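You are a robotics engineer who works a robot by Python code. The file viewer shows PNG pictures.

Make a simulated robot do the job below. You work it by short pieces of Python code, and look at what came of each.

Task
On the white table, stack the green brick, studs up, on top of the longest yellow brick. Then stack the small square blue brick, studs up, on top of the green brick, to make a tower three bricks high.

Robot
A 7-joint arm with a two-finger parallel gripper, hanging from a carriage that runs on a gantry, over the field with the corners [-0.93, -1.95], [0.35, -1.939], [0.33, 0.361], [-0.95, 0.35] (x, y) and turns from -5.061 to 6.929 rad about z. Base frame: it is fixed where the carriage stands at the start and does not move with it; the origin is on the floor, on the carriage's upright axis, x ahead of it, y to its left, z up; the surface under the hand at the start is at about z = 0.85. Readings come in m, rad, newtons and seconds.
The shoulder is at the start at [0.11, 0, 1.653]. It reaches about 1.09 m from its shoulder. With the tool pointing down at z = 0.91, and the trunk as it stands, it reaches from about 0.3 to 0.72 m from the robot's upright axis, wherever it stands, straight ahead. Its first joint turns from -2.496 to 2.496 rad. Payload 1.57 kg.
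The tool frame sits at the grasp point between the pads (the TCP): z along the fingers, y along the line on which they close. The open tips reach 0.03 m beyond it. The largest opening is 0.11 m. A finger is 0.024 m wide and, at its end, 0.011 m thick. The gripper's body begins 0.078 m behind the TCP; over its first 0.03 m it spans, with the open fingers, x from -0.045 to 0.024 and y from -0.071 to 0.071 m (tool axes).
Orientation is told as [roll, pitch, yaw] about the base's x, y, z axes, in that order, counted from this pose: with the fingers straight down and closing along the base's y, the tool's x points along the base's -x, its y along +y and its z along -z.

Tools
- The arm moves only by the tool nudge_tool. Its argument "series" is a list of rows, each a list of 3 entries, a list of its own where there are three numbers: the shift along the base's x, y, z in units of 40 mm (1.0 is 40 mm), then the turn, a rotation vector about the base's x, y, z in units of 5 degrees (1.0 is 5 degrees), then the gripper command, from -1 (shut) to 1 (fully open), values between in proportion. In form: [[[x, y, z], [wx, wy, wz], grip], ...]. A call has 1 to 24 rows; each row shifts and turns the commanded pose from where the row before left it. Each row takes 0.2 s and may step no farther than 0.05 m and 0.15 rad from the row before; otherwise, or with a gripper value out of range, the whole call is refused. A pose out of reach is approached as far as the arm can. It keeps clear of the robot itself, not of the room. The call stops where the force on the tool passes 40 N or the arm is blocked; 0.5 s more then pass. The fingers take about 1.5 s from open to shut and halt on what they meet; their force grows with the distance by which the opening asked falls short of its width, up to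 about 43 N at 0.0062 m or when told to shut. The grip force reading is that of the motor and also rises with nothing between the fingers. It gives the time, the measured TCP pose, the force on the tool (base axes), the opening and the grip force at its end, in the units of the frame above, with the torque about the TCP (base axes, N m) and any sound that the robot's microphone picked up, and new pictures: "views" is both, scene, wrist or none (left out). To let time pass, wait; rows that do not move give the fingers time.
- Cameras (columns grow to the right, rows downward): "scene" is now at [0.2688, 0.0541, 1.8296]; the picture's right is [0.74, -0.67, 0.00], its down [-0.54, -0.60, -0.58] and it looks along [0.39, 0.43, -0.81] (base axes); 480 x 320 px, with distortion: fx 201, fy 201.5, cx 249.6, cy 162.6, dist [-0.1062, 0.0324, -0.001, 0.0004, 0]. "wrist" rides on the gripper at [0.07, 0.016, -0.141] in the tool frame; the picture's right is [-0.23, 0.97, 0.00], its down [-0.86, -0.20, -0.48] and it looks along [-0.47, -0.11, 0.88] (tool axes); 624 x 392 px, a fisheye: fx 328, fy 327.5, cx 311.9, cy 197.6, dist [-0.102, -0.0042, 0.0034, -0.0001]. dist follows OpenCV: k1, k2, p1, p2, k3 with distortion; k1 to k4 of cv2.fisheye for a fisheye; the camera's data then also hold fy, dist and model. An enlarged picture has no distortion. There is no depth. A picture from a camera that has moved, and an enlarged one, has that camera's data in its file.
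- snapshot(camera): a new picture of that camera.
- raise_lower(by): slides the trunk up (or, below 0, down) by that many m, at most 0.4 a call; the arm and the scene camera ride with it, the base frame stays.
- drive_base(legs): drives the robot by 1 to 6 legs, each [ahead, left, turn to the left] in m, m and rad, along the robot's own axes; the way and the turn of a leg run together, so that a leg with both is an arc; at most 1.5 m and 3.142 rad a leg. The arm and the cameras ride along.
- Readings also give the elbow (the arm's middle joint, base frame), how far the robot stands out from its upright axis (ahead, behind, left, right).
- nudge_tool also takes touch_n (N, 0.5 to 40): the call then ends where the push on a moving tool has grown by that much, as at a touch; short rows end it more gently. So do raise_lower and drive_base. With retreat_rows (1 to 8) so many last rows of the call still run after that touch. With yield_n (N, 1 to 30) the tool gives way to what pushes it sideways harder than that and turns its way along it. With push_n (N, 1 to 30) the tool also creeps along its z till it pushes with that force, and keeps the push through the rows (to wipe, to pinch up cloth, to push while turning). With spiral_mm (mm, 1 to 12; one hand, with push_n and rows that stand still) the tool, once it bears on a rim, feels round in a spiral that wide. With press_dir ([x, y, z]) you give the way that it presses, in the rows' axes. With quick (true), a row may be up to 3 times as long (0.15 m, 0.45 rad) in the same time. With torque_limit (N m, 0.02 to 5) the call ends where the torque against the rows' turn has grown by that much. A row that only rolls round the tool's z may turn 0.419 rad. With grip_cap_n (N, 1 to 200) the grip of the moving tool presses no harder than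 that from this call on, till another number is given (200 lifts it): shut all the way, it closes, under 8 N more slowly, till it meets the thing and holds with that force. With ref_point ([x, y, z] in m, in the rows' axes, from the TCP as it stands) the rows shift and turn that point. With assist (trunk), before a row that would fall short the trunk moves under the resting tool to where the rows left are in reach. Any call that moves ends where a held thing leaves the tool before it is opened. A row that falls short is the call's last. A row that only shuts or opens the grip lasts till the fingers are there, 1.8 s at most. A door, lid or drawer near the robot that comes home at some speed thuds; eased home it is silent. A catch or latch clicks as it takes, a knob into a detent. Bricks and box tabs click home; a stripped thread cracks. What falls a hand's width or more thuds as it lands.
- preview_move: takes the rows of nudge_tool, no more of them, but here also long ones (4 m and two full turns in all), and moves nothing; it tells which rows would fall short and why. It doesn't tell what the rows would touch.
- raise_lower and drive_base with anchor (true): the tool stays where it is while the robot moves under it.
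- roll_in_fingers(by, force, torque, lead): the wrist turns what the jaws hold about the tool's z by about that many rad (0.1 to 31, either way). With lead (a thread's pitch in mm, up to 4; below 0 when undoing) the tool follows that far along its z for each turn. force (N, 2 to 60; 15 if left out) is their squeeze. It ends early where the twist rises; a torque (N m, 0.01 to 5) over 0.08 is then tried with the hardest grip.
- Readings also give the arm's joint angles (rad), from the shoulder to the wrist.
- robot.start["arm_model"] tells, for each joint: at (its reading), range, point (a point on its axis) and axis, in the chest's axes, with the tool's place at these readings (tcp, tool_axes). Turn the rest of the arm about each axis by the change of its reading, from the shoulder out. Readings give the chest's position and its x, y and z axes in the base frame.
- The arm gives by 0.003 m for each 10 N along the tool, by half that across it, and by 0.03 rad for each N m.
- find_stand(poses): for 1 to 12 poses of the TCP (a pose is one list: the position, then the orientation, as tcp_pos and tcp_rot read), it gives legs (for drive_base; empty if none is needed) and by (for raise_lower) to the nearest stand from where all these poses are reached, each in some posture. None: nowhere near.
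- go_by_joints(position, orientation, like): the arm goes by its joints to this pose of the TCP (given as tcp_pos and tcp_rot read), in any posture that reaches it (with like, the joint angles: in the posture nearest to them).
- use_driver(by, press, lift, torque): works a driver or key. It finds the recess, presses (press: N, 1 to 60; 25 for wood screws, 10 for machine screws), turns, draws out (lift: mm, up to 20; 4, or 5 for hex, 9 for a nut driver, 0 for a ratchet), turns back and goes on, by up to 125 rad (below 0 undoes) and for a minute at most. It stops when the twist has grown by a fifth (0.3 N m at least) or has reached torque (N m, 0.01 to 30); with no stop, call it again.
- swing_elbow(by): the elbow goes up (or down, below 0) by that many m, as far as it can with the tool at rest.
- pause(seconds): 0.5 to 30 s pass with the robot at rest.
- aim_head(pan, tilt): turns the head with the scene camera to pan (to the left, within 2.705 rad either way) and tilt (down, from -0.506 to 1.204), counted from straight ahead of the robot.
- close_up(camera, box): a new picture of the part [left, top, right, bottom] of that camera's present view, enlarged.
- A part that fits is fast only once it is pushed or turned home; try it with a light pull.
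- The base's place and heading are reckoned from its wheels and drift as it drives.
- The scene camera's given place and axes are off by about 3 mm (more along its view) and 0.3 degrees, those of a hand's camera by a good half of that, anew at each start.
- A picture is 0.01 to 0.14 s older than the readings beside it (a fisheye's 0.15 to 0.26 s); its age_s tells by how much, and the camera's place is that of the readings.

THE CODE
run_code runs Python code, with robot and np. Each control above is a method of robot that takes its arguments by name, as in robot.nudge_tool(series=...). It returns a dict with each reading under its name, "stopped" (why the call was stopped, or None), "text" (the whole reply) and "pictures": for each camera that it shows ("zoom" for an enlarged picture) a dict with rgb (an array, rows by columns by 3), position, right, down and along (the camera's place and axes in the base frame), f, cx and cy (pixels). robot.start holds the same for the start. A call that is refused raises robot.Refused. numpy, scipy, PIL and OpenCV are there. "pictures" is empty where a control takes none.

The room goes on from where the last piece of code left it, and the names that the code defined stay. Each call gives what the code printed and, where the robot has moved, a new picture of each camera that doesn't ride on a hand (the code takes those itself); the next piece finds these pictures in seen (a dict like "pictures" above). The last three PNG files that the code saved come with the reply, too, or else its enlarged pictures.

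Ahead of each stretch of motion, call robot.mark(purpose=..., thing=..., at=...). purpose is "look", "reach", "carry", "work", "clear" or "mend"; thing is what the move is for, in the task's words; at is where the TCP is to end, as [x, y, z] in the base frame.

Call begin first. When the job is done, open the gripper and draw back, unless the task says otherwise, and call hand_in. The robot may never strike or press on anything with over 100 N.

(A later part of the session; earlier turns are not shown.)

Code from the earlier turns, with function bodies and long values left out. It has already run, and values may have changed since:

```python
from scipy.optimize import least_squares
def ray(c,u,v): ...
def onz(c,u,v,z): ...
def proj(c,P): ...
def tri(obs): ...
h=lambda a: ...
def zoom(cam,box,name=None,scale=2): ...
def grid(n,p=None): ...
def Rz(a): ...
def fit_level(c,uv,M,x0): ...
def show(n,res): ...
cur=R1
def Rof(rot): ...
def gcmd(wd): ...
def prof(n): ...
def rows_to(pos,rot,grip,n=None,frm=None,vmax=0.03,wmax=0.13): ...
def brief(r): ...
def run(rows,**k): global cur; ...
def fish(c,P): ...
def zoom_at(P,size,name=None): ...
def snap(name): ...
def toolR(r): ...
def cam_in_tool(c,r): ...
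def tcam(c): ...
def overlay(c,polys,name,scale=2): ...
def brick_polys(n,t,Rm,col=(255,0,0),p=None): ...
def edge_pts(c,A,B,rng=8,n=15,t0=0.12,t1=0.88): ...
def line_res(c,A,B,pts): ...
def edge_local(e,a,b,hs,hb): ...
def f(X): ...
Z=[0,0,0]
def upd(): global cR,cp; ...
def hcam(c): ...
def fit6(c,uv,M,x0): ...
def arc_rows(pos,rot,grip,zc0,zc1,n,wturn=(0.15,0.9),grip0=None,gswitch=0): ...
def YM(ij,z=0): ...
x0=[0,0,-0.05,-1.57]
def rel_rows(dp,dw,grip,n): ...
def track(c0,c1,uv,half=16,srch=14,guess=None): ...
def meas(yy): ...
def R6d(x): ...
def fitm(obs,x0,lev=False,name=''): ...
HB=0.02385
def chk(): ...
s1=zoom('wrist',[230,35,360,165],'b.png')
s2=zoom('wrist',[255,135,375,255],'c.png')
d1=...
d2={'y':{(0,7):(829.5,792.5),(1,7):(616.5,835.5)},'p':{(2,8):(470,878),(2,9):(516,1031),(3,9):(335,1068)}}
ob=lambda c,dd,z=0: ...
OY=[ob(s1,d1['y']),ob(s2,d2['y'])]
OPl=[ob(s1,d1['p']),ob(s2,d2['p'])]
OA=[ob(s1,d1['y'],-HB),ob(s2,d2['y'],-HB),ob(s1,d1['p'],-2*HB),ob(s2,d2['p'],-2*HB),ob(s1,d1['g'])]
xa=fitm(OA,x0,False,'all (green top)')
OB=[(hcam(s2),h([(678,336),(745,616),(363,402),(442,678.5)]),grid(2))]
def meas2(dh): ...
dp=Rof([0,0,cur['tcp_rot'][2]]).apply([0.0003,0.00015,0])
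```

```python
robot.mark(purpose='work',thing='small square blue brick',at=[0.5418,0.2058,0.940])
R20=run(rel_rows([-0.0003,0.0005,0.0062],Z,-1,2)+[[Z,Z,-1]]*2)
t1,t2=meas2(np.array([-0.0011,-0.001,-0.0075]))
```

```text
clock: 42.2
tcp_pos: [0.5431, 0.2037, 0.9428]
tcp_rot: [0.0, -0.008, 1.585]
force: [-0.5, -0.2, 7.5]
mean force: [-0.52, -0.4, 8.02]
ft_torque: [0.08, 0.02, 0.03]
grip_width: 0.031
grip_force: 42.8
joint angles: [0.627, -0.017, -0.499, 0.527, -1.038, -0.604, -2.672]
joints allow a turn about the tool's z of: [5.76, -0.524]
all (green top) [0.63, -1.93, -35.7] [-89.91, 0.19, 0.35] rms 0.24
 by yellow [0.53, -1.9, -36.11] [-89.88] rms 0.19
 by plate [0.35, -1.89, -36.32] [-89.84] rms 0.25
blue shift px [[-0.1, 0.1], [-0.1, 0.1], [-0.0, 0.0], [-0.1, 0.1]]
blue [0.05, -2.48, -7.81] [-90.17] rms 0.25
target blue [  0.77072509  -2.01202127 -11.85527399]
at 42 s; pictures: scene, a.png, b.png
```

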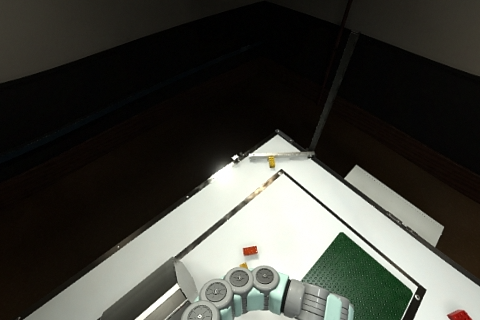

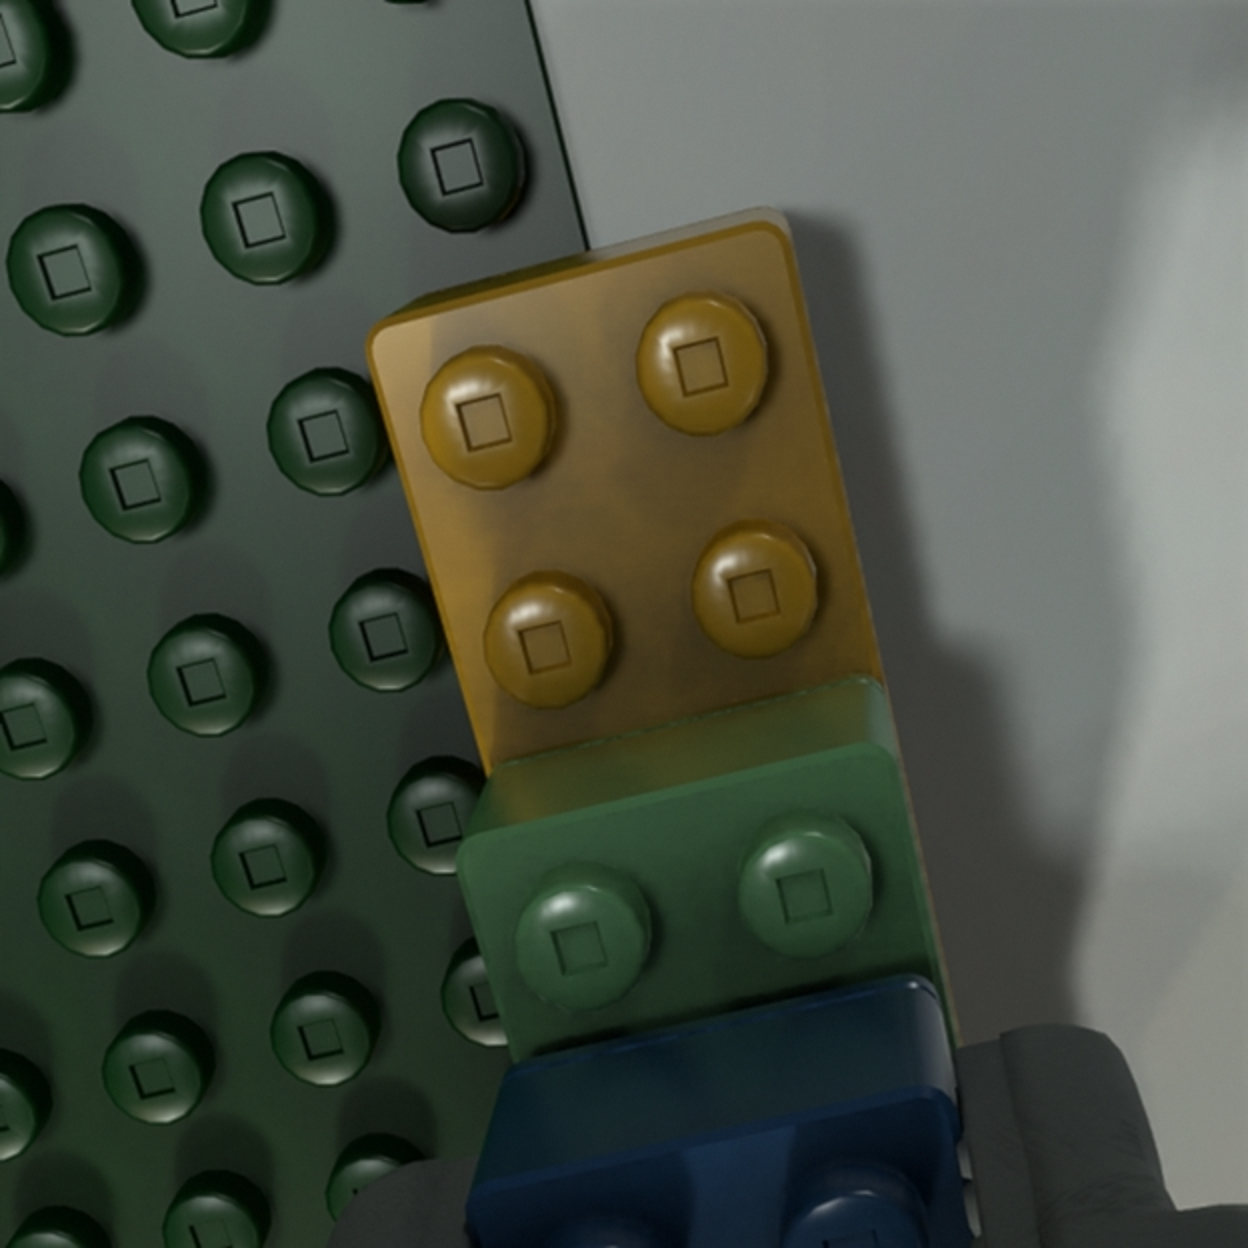

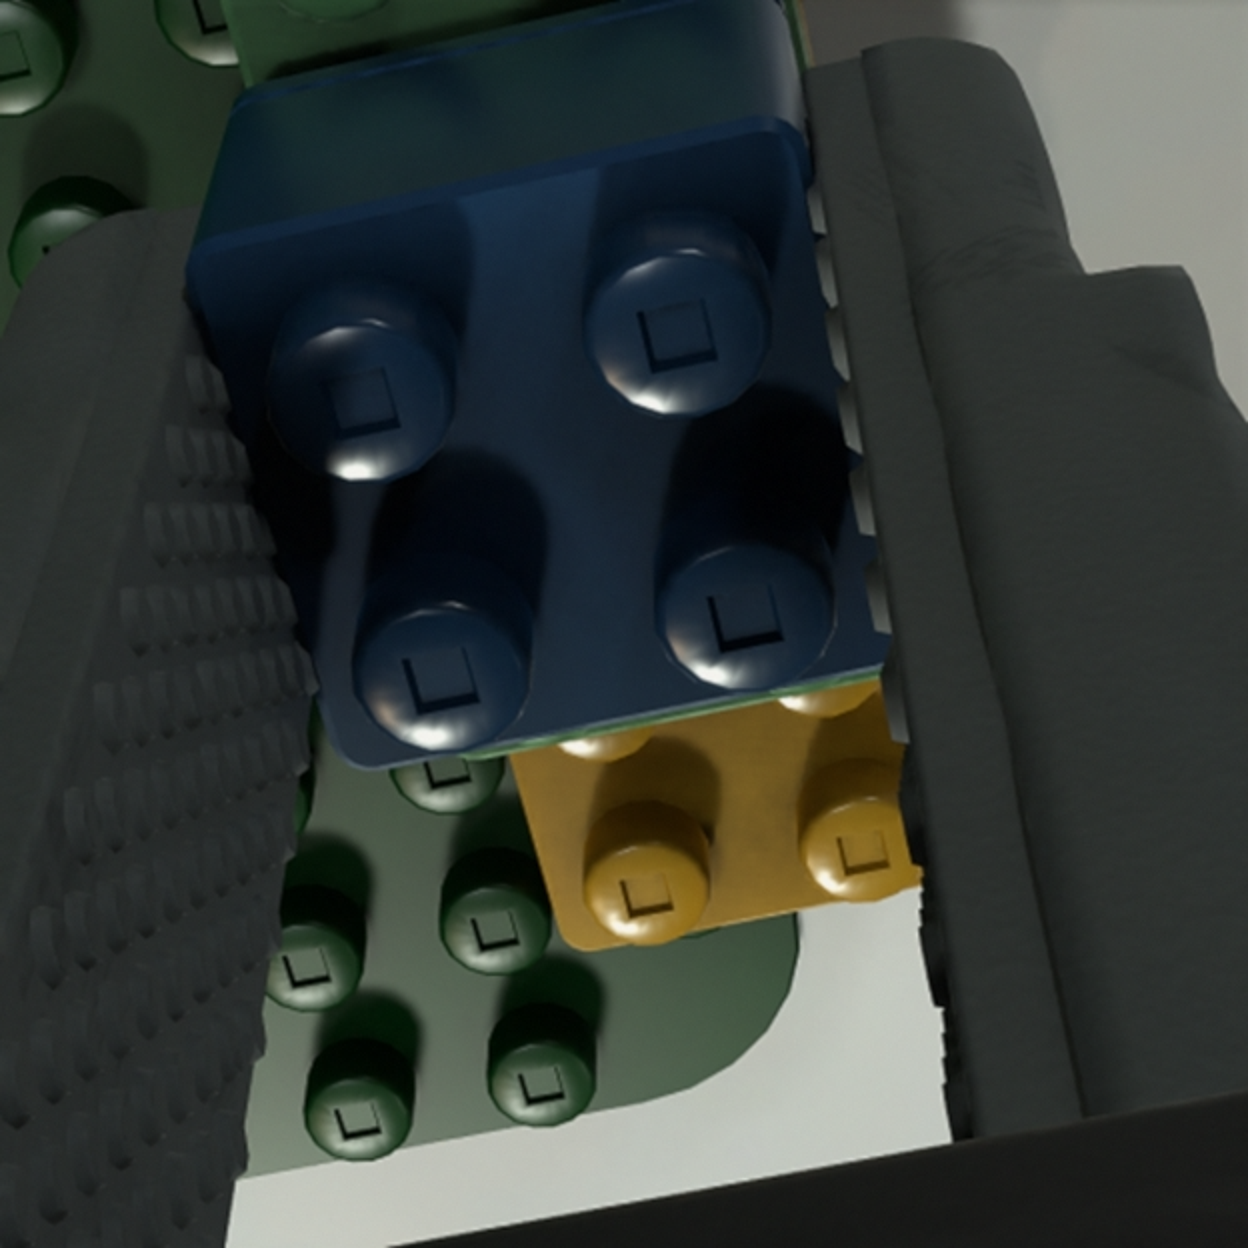

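```python
R21=run(rel_rows([-0.00065,0.0009,0.0008],Z,-1,2)+[[Z,Z,-1]]*2)
t1,t2=meas2(np.array([-0.0011,-0.001,-0.0075]))
```

```text
clock: 43.1
tcp_pos: [0.542, 0.2056, 0.9421]
tcp_rot: [0.001, -0.004, 1.588]
force: [1.1, 0.1, 3.6]
mean force: [0.98, 0.15, 3.49]
ft_torque: [-0.02, -0.05, -0.01]
grip_width: 0.031
grip_force: 43.0
joint angles: [0.621, -0.019, -0.499, 0.529, -1.038, -0.602, -2.67]
joints allow a turn about the tool's z of: [5.76, -0.524]
all (green top) [-0.35, -2.54, -34.14] [-89.98, 0.53, 0.29] rms 0.65
 by yellow [-0.51, -2.33, -33.87] [-89.94] rms 0.14
 by plate [-0.55, -2.26, -35.23] [-89.91] rms 0.20
blue shift px [[-0.1, 0.1], [-0.1, 0.1], [0.0, 0.1], [-0.1, 0.1]]
blue [0.08, -2.49, -7.87] [-90.18] rms 0.25
target blue [ -0.22759007  -2.75802414 -10.29323753]
at 43 s; pictures: scene, a.png, b.png
```

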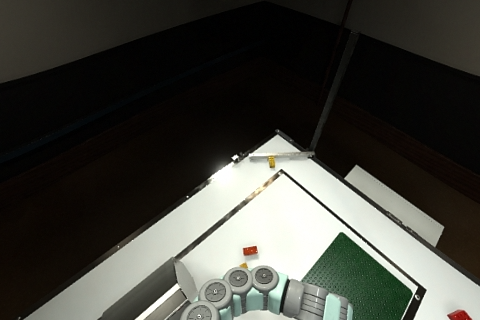

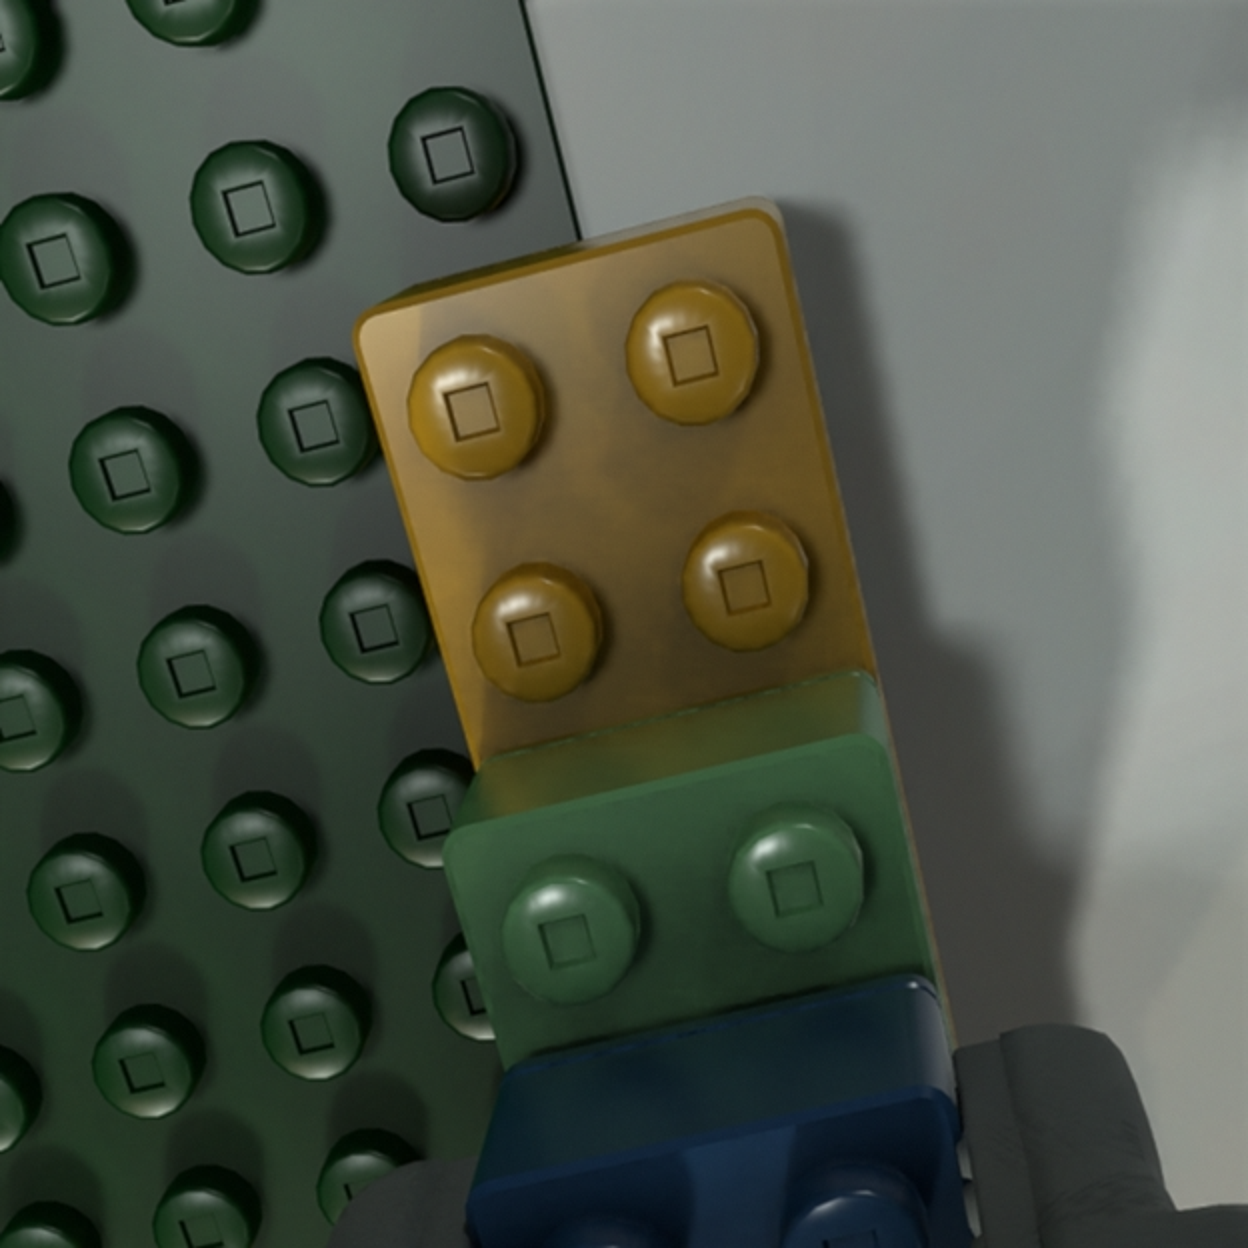

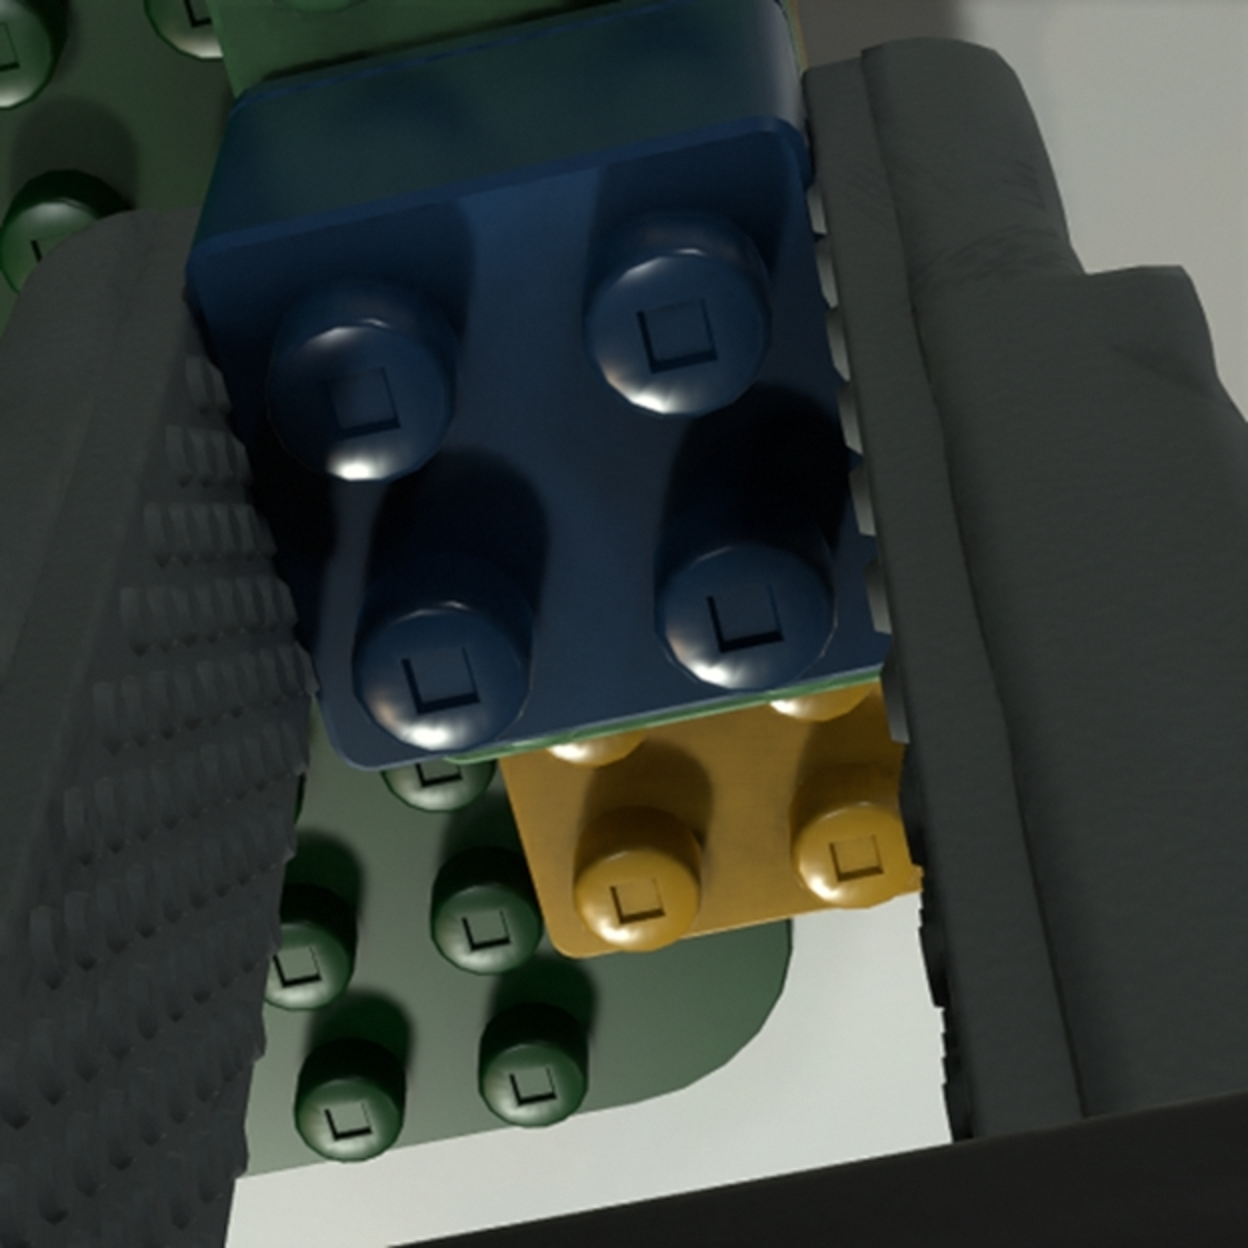

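```python
robot.mark(purpose='work',thing='small square blue brick',at=[0.5418,0.2058,0.938])
R22=run([[Z,Z,-1]]*8,push_n=27)
t1,t2=meas2(np.array([-0.0011,-0.001,-0.0104]))
```

```text
clock: 44.9
tcp_pos: [0.5417, 0.2049, 0.9376]
tcp_rot: [0.004, -0.005, 1.585]
force: [-4.8, 3.3, 28.6]
mean force: [-2.98, 2.1, 21.02]
ft_torque: [0.1, 0.14, 0.02]
grip_width: 0.031
grip_force: 43.4
joint angles: [0.635, -0.021, -0.496, 0.524, -1.026, -0.6, -2.663]
joints allow a turn about the tool's z of: [5.76, -0.524]
all (green top) [-0.45, -2.33, -30.69] [-89.8, 0.06, 0.13] rms 0.27
 by yellow [-0.5, -2.3, -30.72] [-89.81] rms 0.20
 by plate [-0.55, -2.33, -30.99] [-89.76] rms 0.25
blue shift px [[0.0, 0.1], [0.1, 0.1], [-0.1, 0.0], [0.1, 0.1]]
blue [0.04, -2.47, -7.8] [-90.15] rms 0.24
target blue [-0.40009625 -2.3526727  -6.83947573]
at 45 s; pictures: scene, a.png, b.png
```

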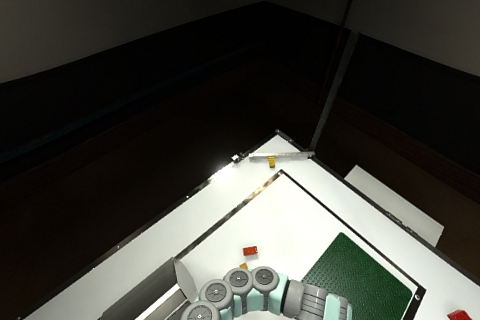

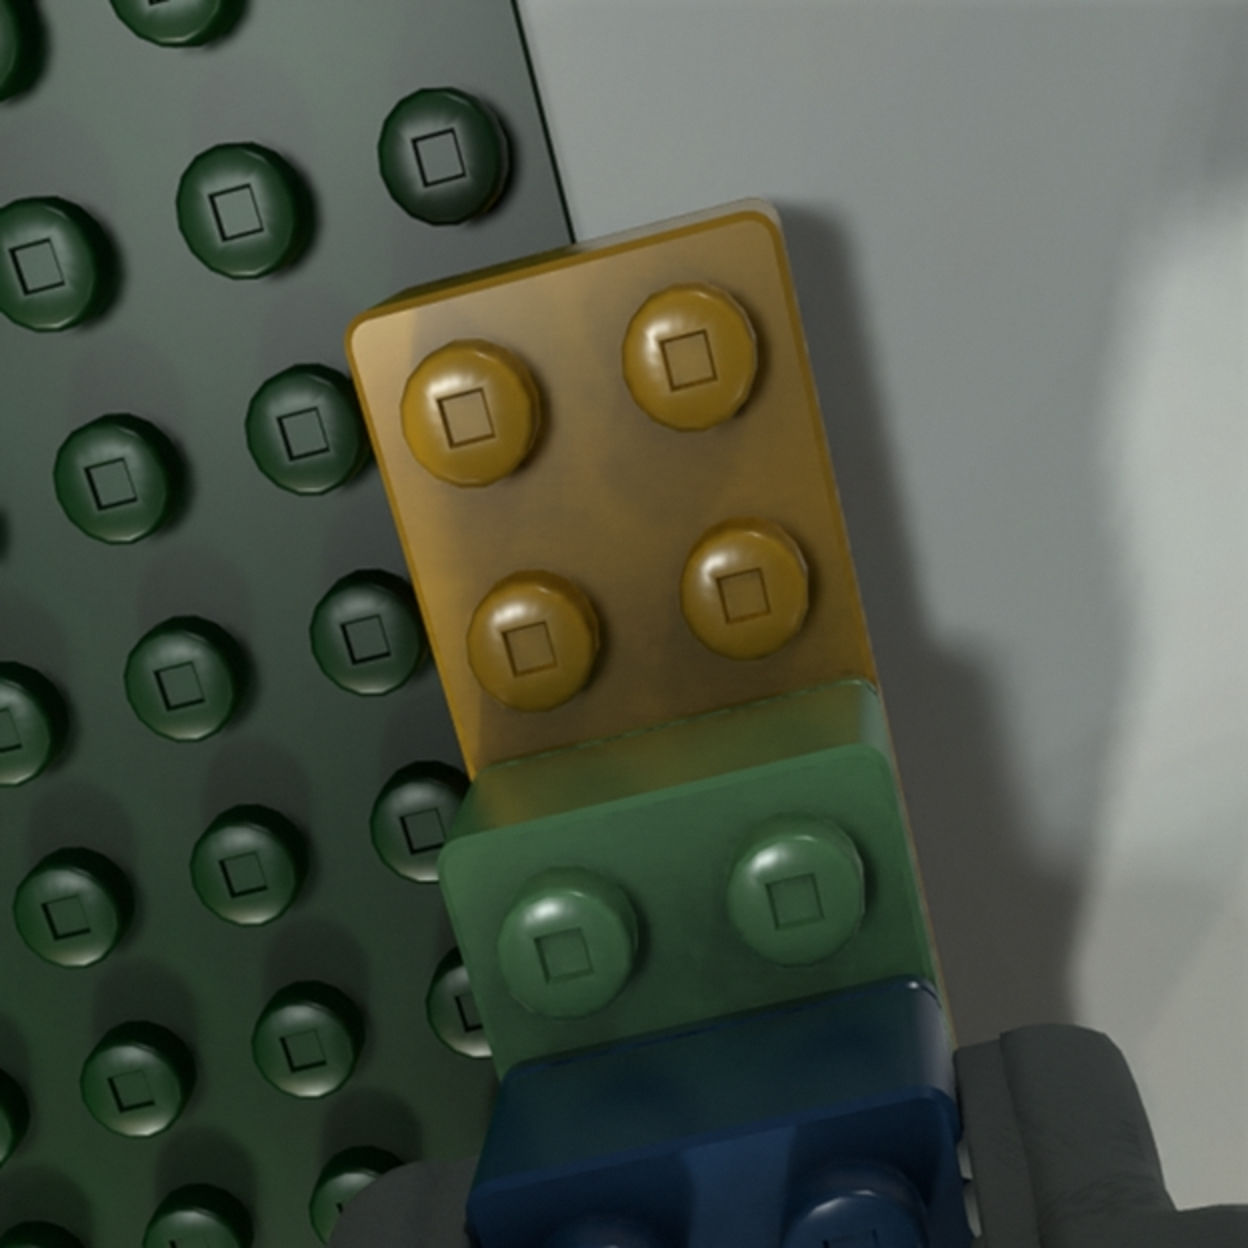

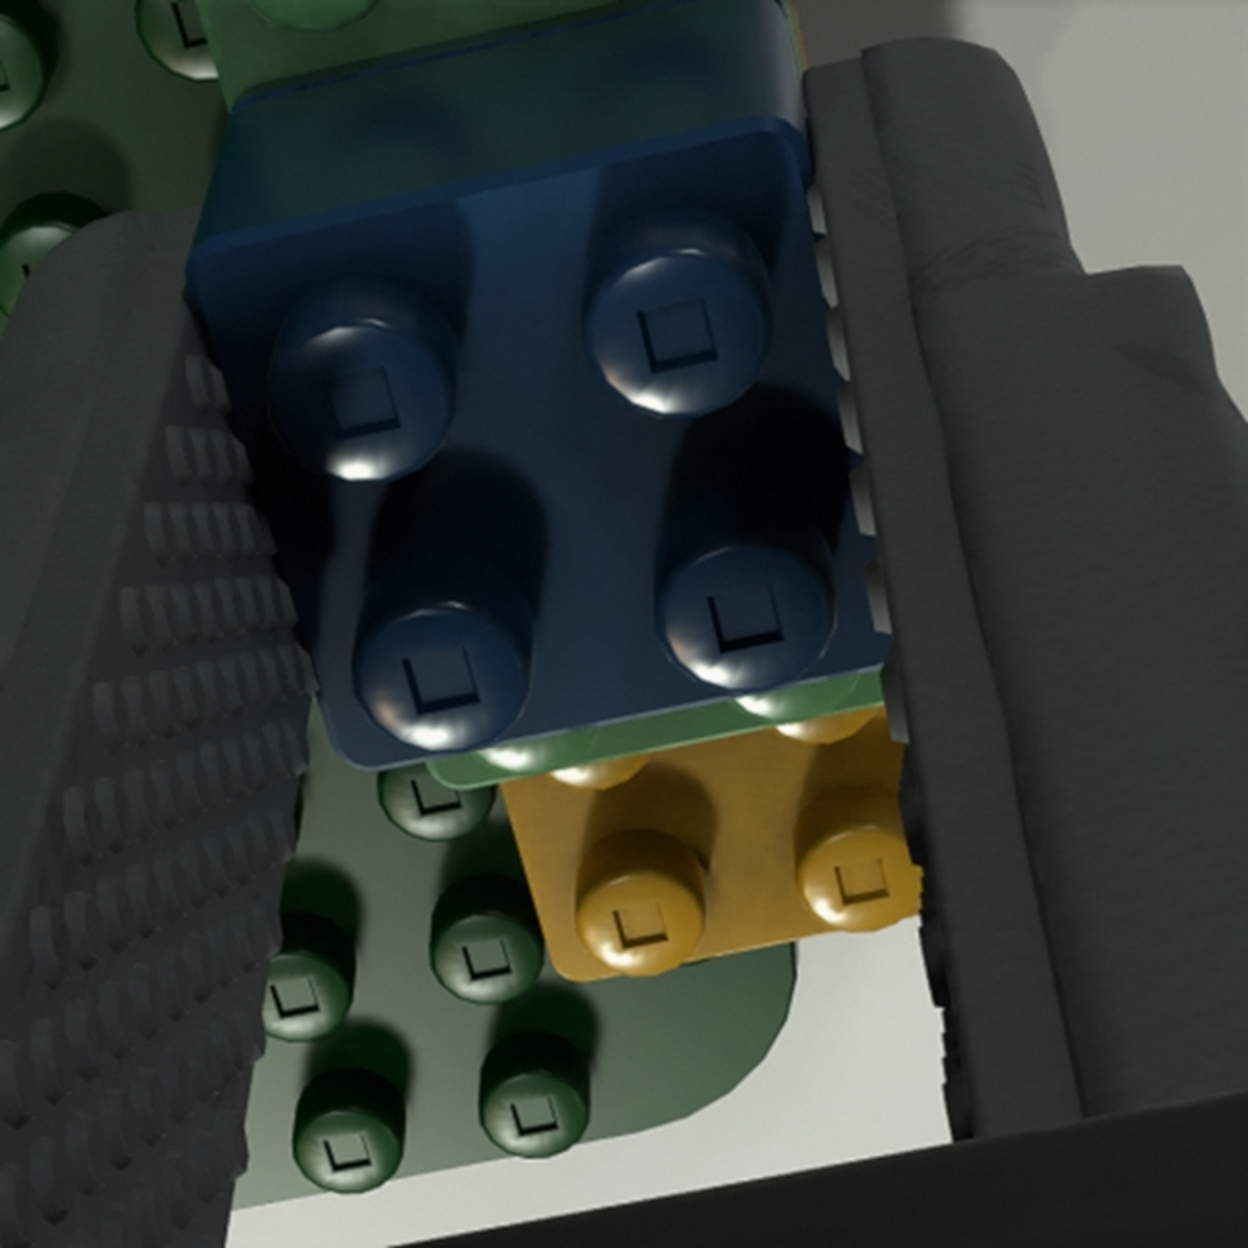

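```python
robot.mark(purpose='work',thing='small square blue brick',at=[0.5417,0.205,0.938])
R23=run(rel_rows([0,0,0.0112],Z,-1,4)+[[Z,Z,-1]]*3)
t1,t2=meas2(np.array([-0.0011,-0.001,-0.0104]))
```

```text
clock: 46.4
tcp_pos: [0.5405, 0.2057, 0.9397]
tcp_rot: [0.002, -0.004, 1.587]
force: [0.1, 0.1, -1.8]
mean force: [0.08, -0.07, -1.76]
ft_torque: [0.0, 0.03, 0.0]
grip_width: 0.031
grip_force: 43.5
joint angles: [0.62, -0.019, -0.49, 0.527, -1.023, -0.604, -2.662]
joints allow a turn about the tool's z of: [5.76, -0.524]
all (green top) [-0.48, -2.42, -30.89] [-89.96, 0.32, 0.07] rms 0.25
 by yellow [-0.51, -2.3, -30.87] [-89.97] rms 0.14
 by plate [-0.53, -2.18, -31.24] [-89.94] rms 0.21
blue shift px [[-0.1, 0.1], [-0.0, 0.1], [0.0, 0.1], [-0.1, 0.1]]
blue [0.08, -2.49, -7.88] [-90.17] rms 0.24
target blue [-0.44876574 -2.55212287 -7.04492071]
at 46 s; pictures: scene, a.png, b.png
```

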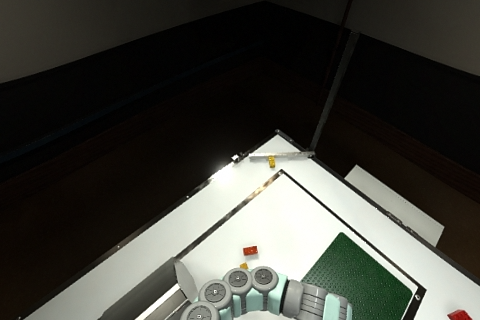

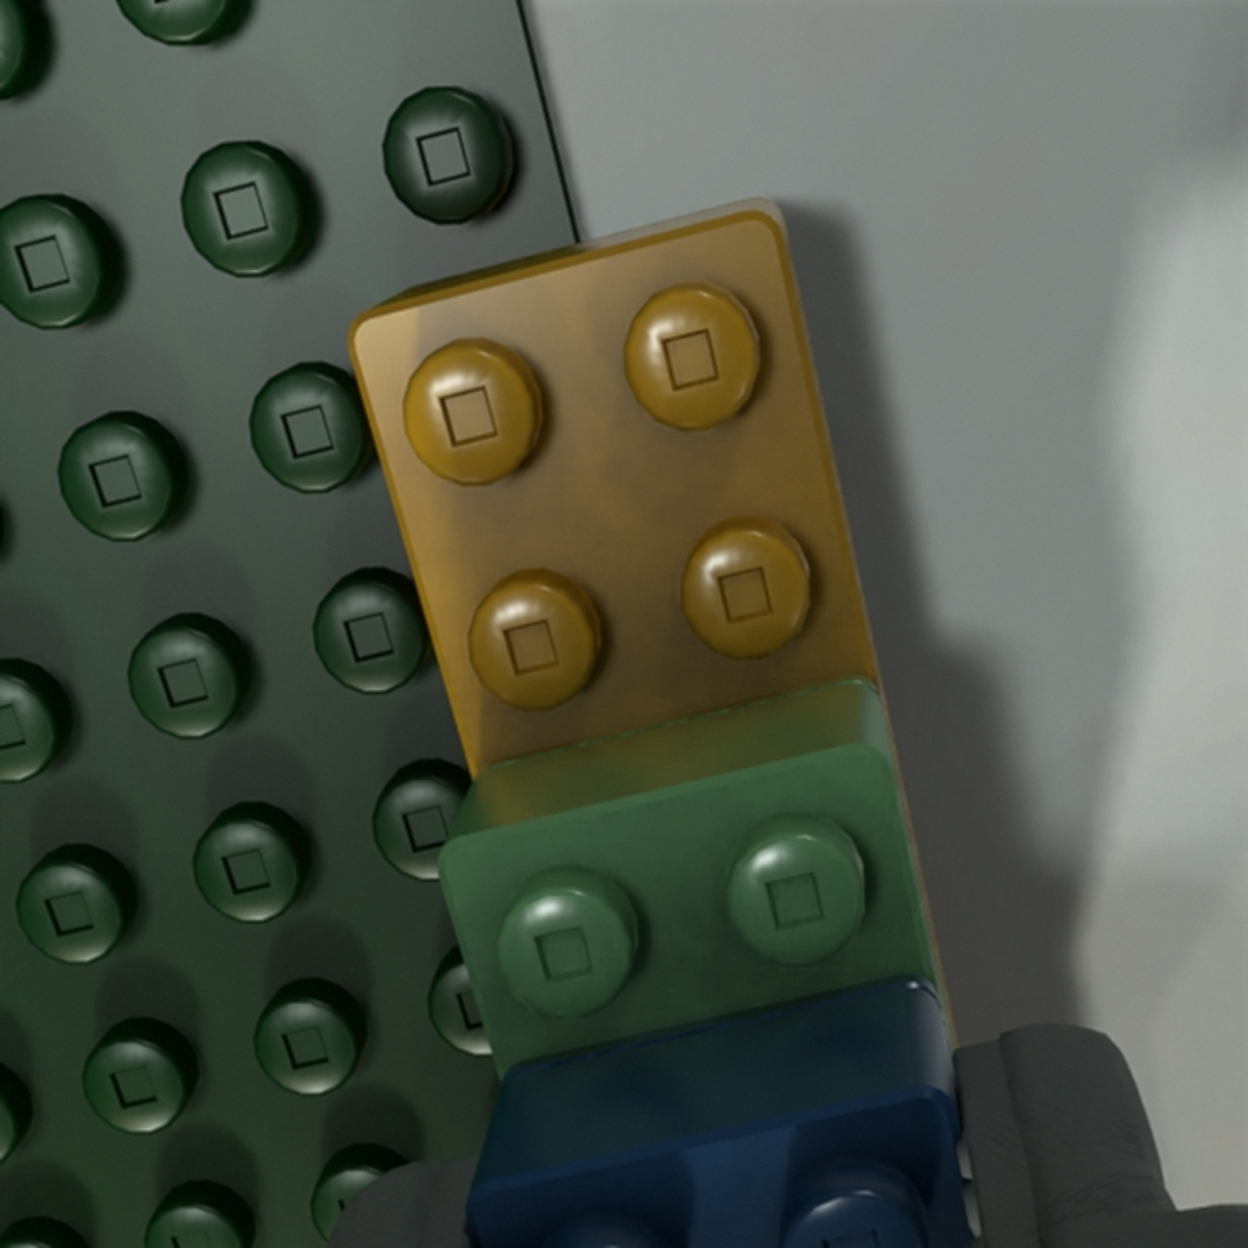

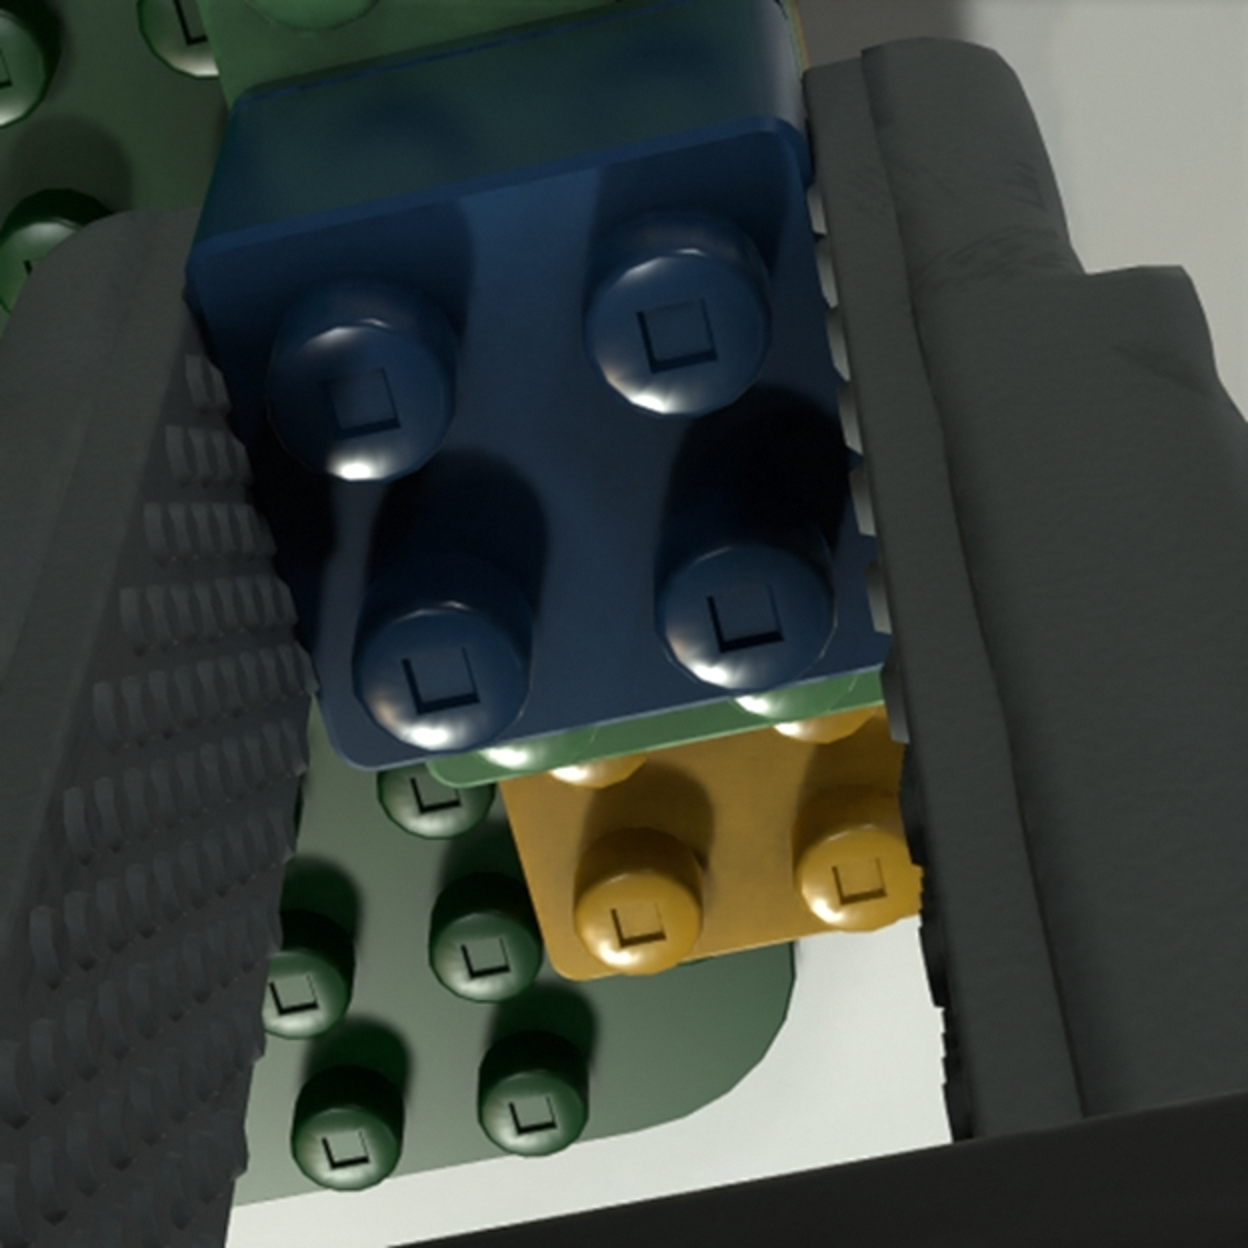

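```python
tgt=[0.66,0.21,1.03]
robot.mark(purpose='clear',thing='small square blue brick',at=tgt)
steps=[[0,0,0.01],[0,0,0.02],[0.004,0,0.024],[0.018,0.001,0.018],[0.03,0.001,0.01],[0.032,0.001,0.005],[0.024,0.001,0.002],[0.011,0,0.001]]
OP2=gcmd(0.07)
rows=[[Z,Z,OP2]]+[[(np.array(s)/0.04).tolist(),Z,1] for s in steps]
pv=robot.preview_move(series=rows);print(pv['text']);assert pv['text'].startswith('every')
R24=run(rows)
snap('a.png')
fin=zoom_at([0.545,0.206,0.89],170,'b.png')
```

```text
every row is in reach
clock: 49.2
tcp_pos: [0.6587, 0.2083, 1.0301]
tcp_rot: [0.005, -0.002, 1.587]
force: [0.5, 0.2, 0.9]
ft_torque: [0.0, -0.03, -0.01]
grip_width: 0.11
grip_force: 0.1
joint angles: [0.634, 0.098, -0.532, 0.452, -1.147, -0.66, -2.45]
joints allow a turn about the tool's z of: [5.411, -0.524]
at 49 s; pictures: scene, a.png, b.png
```

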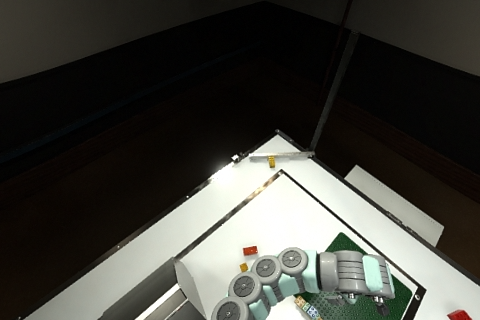

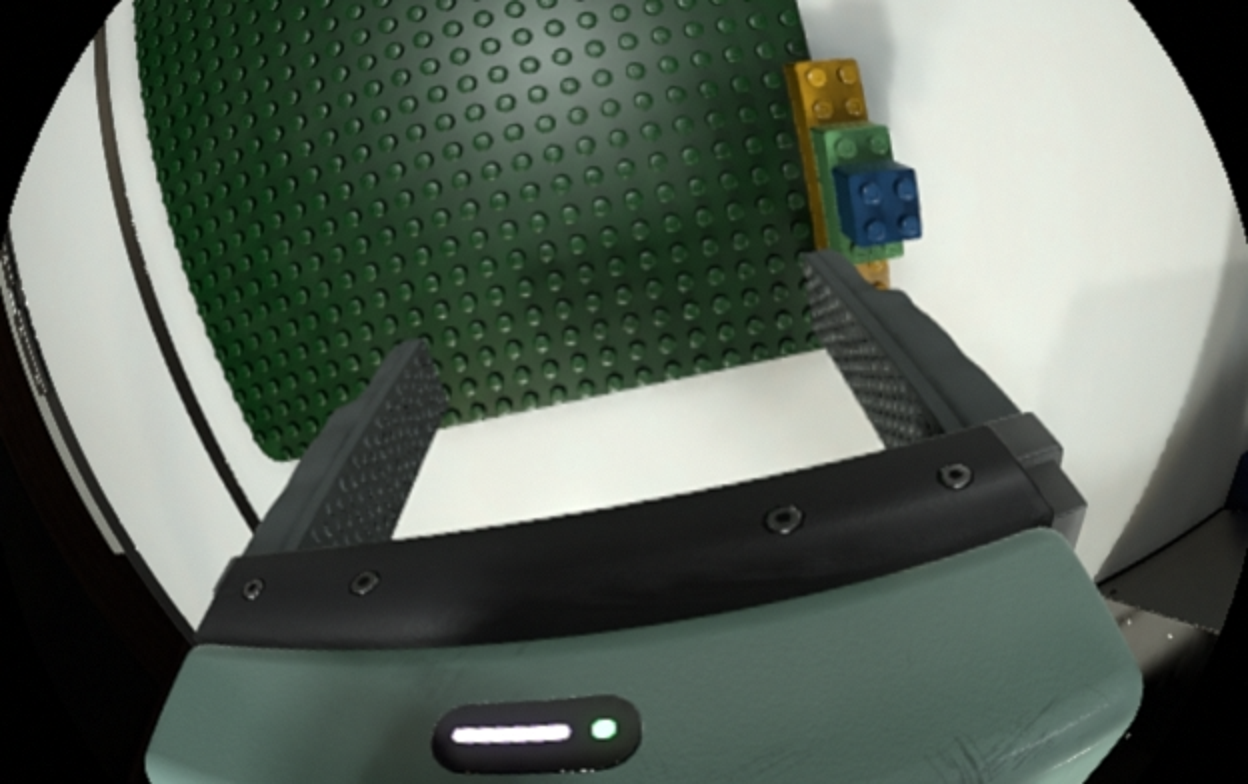

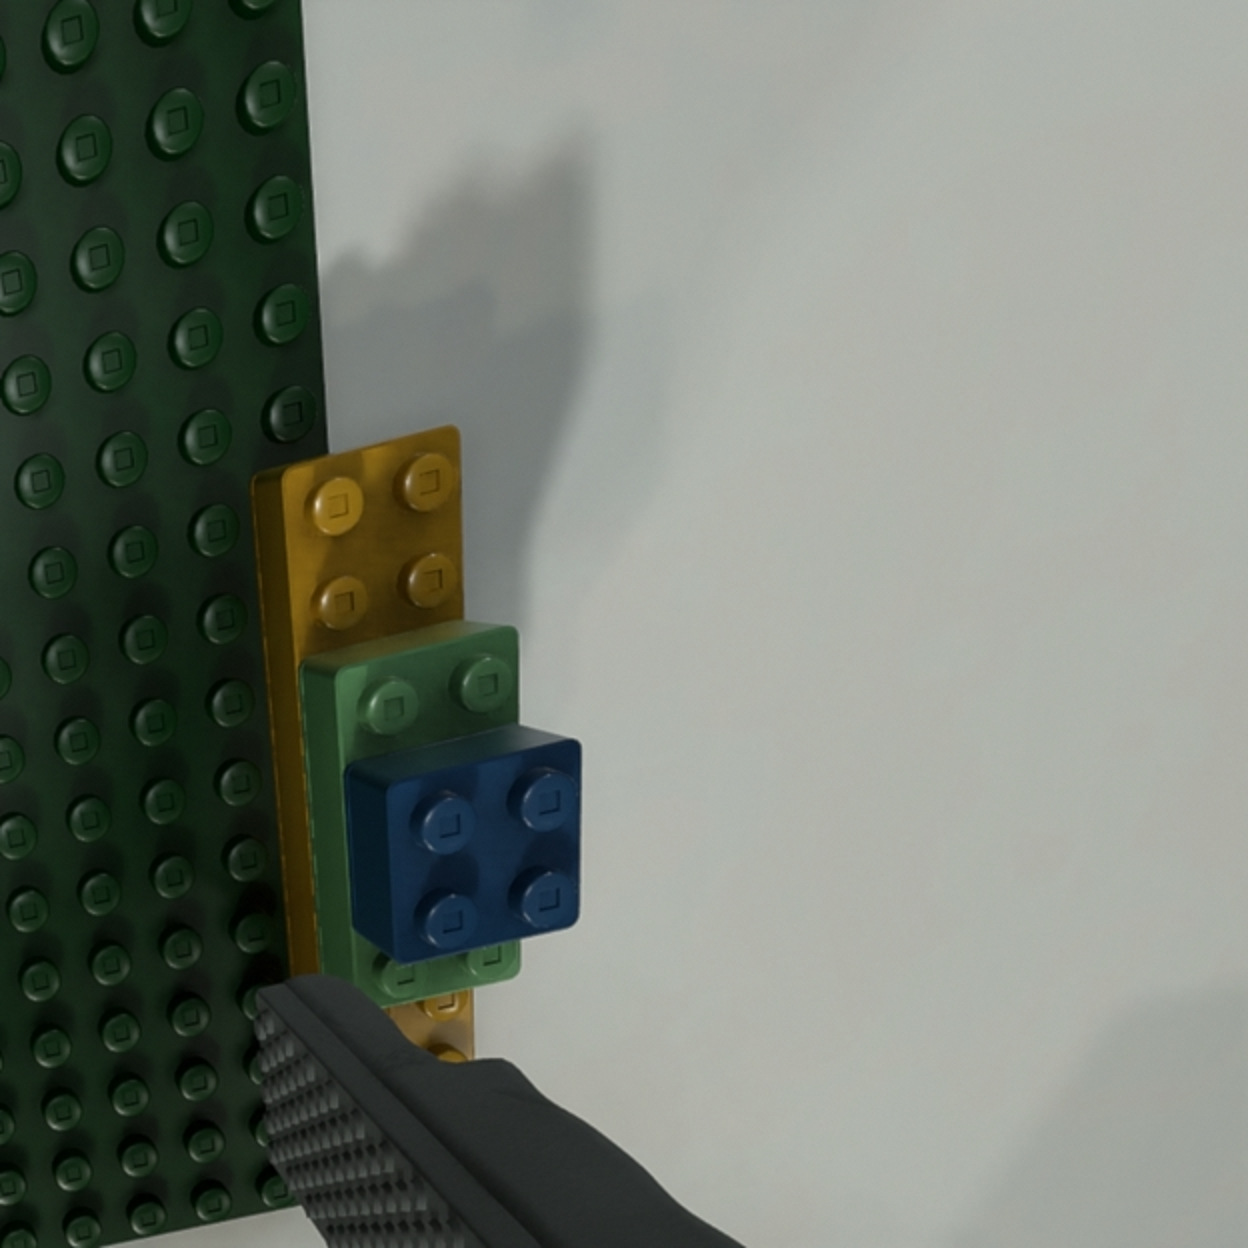

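```python
f2=zoom('wrist',[378,35,482,139],'a.png')
f3=zoom('scene',[280,280,340,320],'b.png')
L=[{(1,-1):(293,413),(1,-2):(286,314),(1,-3):(278,207),(2,-1):(208,436),(2,-2):(198,338),(3,-1):(123,459),(4,-1):(40,481),(2,0):(217,530),(3,0):(135,552),(4,0):(54,573),(2,3):(241,783),(3,3):(166,802),(4,3):(91,820),(3,7):(200,1082),(4,7):(132,1097)},
{(0,0):(430,482),(1,0):(338,505),(0,1):(434,580),(1,1):(344,602),(0,6):(447,1000)},
{(0,2):(488,684),(1,2):(394,707),(0,5):(491,955),(1,5):(405,973)},
{(0,3):(550,801),(1,3):(451,824),(0,4):(549,899),(1,4):(453,921)}]
def f(x):
    return np.concatenate([(proj(fin,YM(l,z)@R6d(x).T+x[:3])-h(list(l.values()))).ravel() for l,z in zip(L,np.r_[0,np.cumsum(x[6:])])])
s=least_squares(f,[0.545,0.206,0.857,0,0,0,HB,HB,HB],x_scale=1e-3)
print(s.x[:3].round(4),np.degrees(s.x[3:6]).round(2),'layers mm',(s.x[6:]*1000).round(2),np.sqrt(np.mean(s.fun**2)))
```

```text
[0.5476 0.2068 0.859 ] [0.94 0.36 0.11] layers mm [24.45 23.62 24.52] 0.26575757966747054
at 49 s; pictures: a.png, b.png
```

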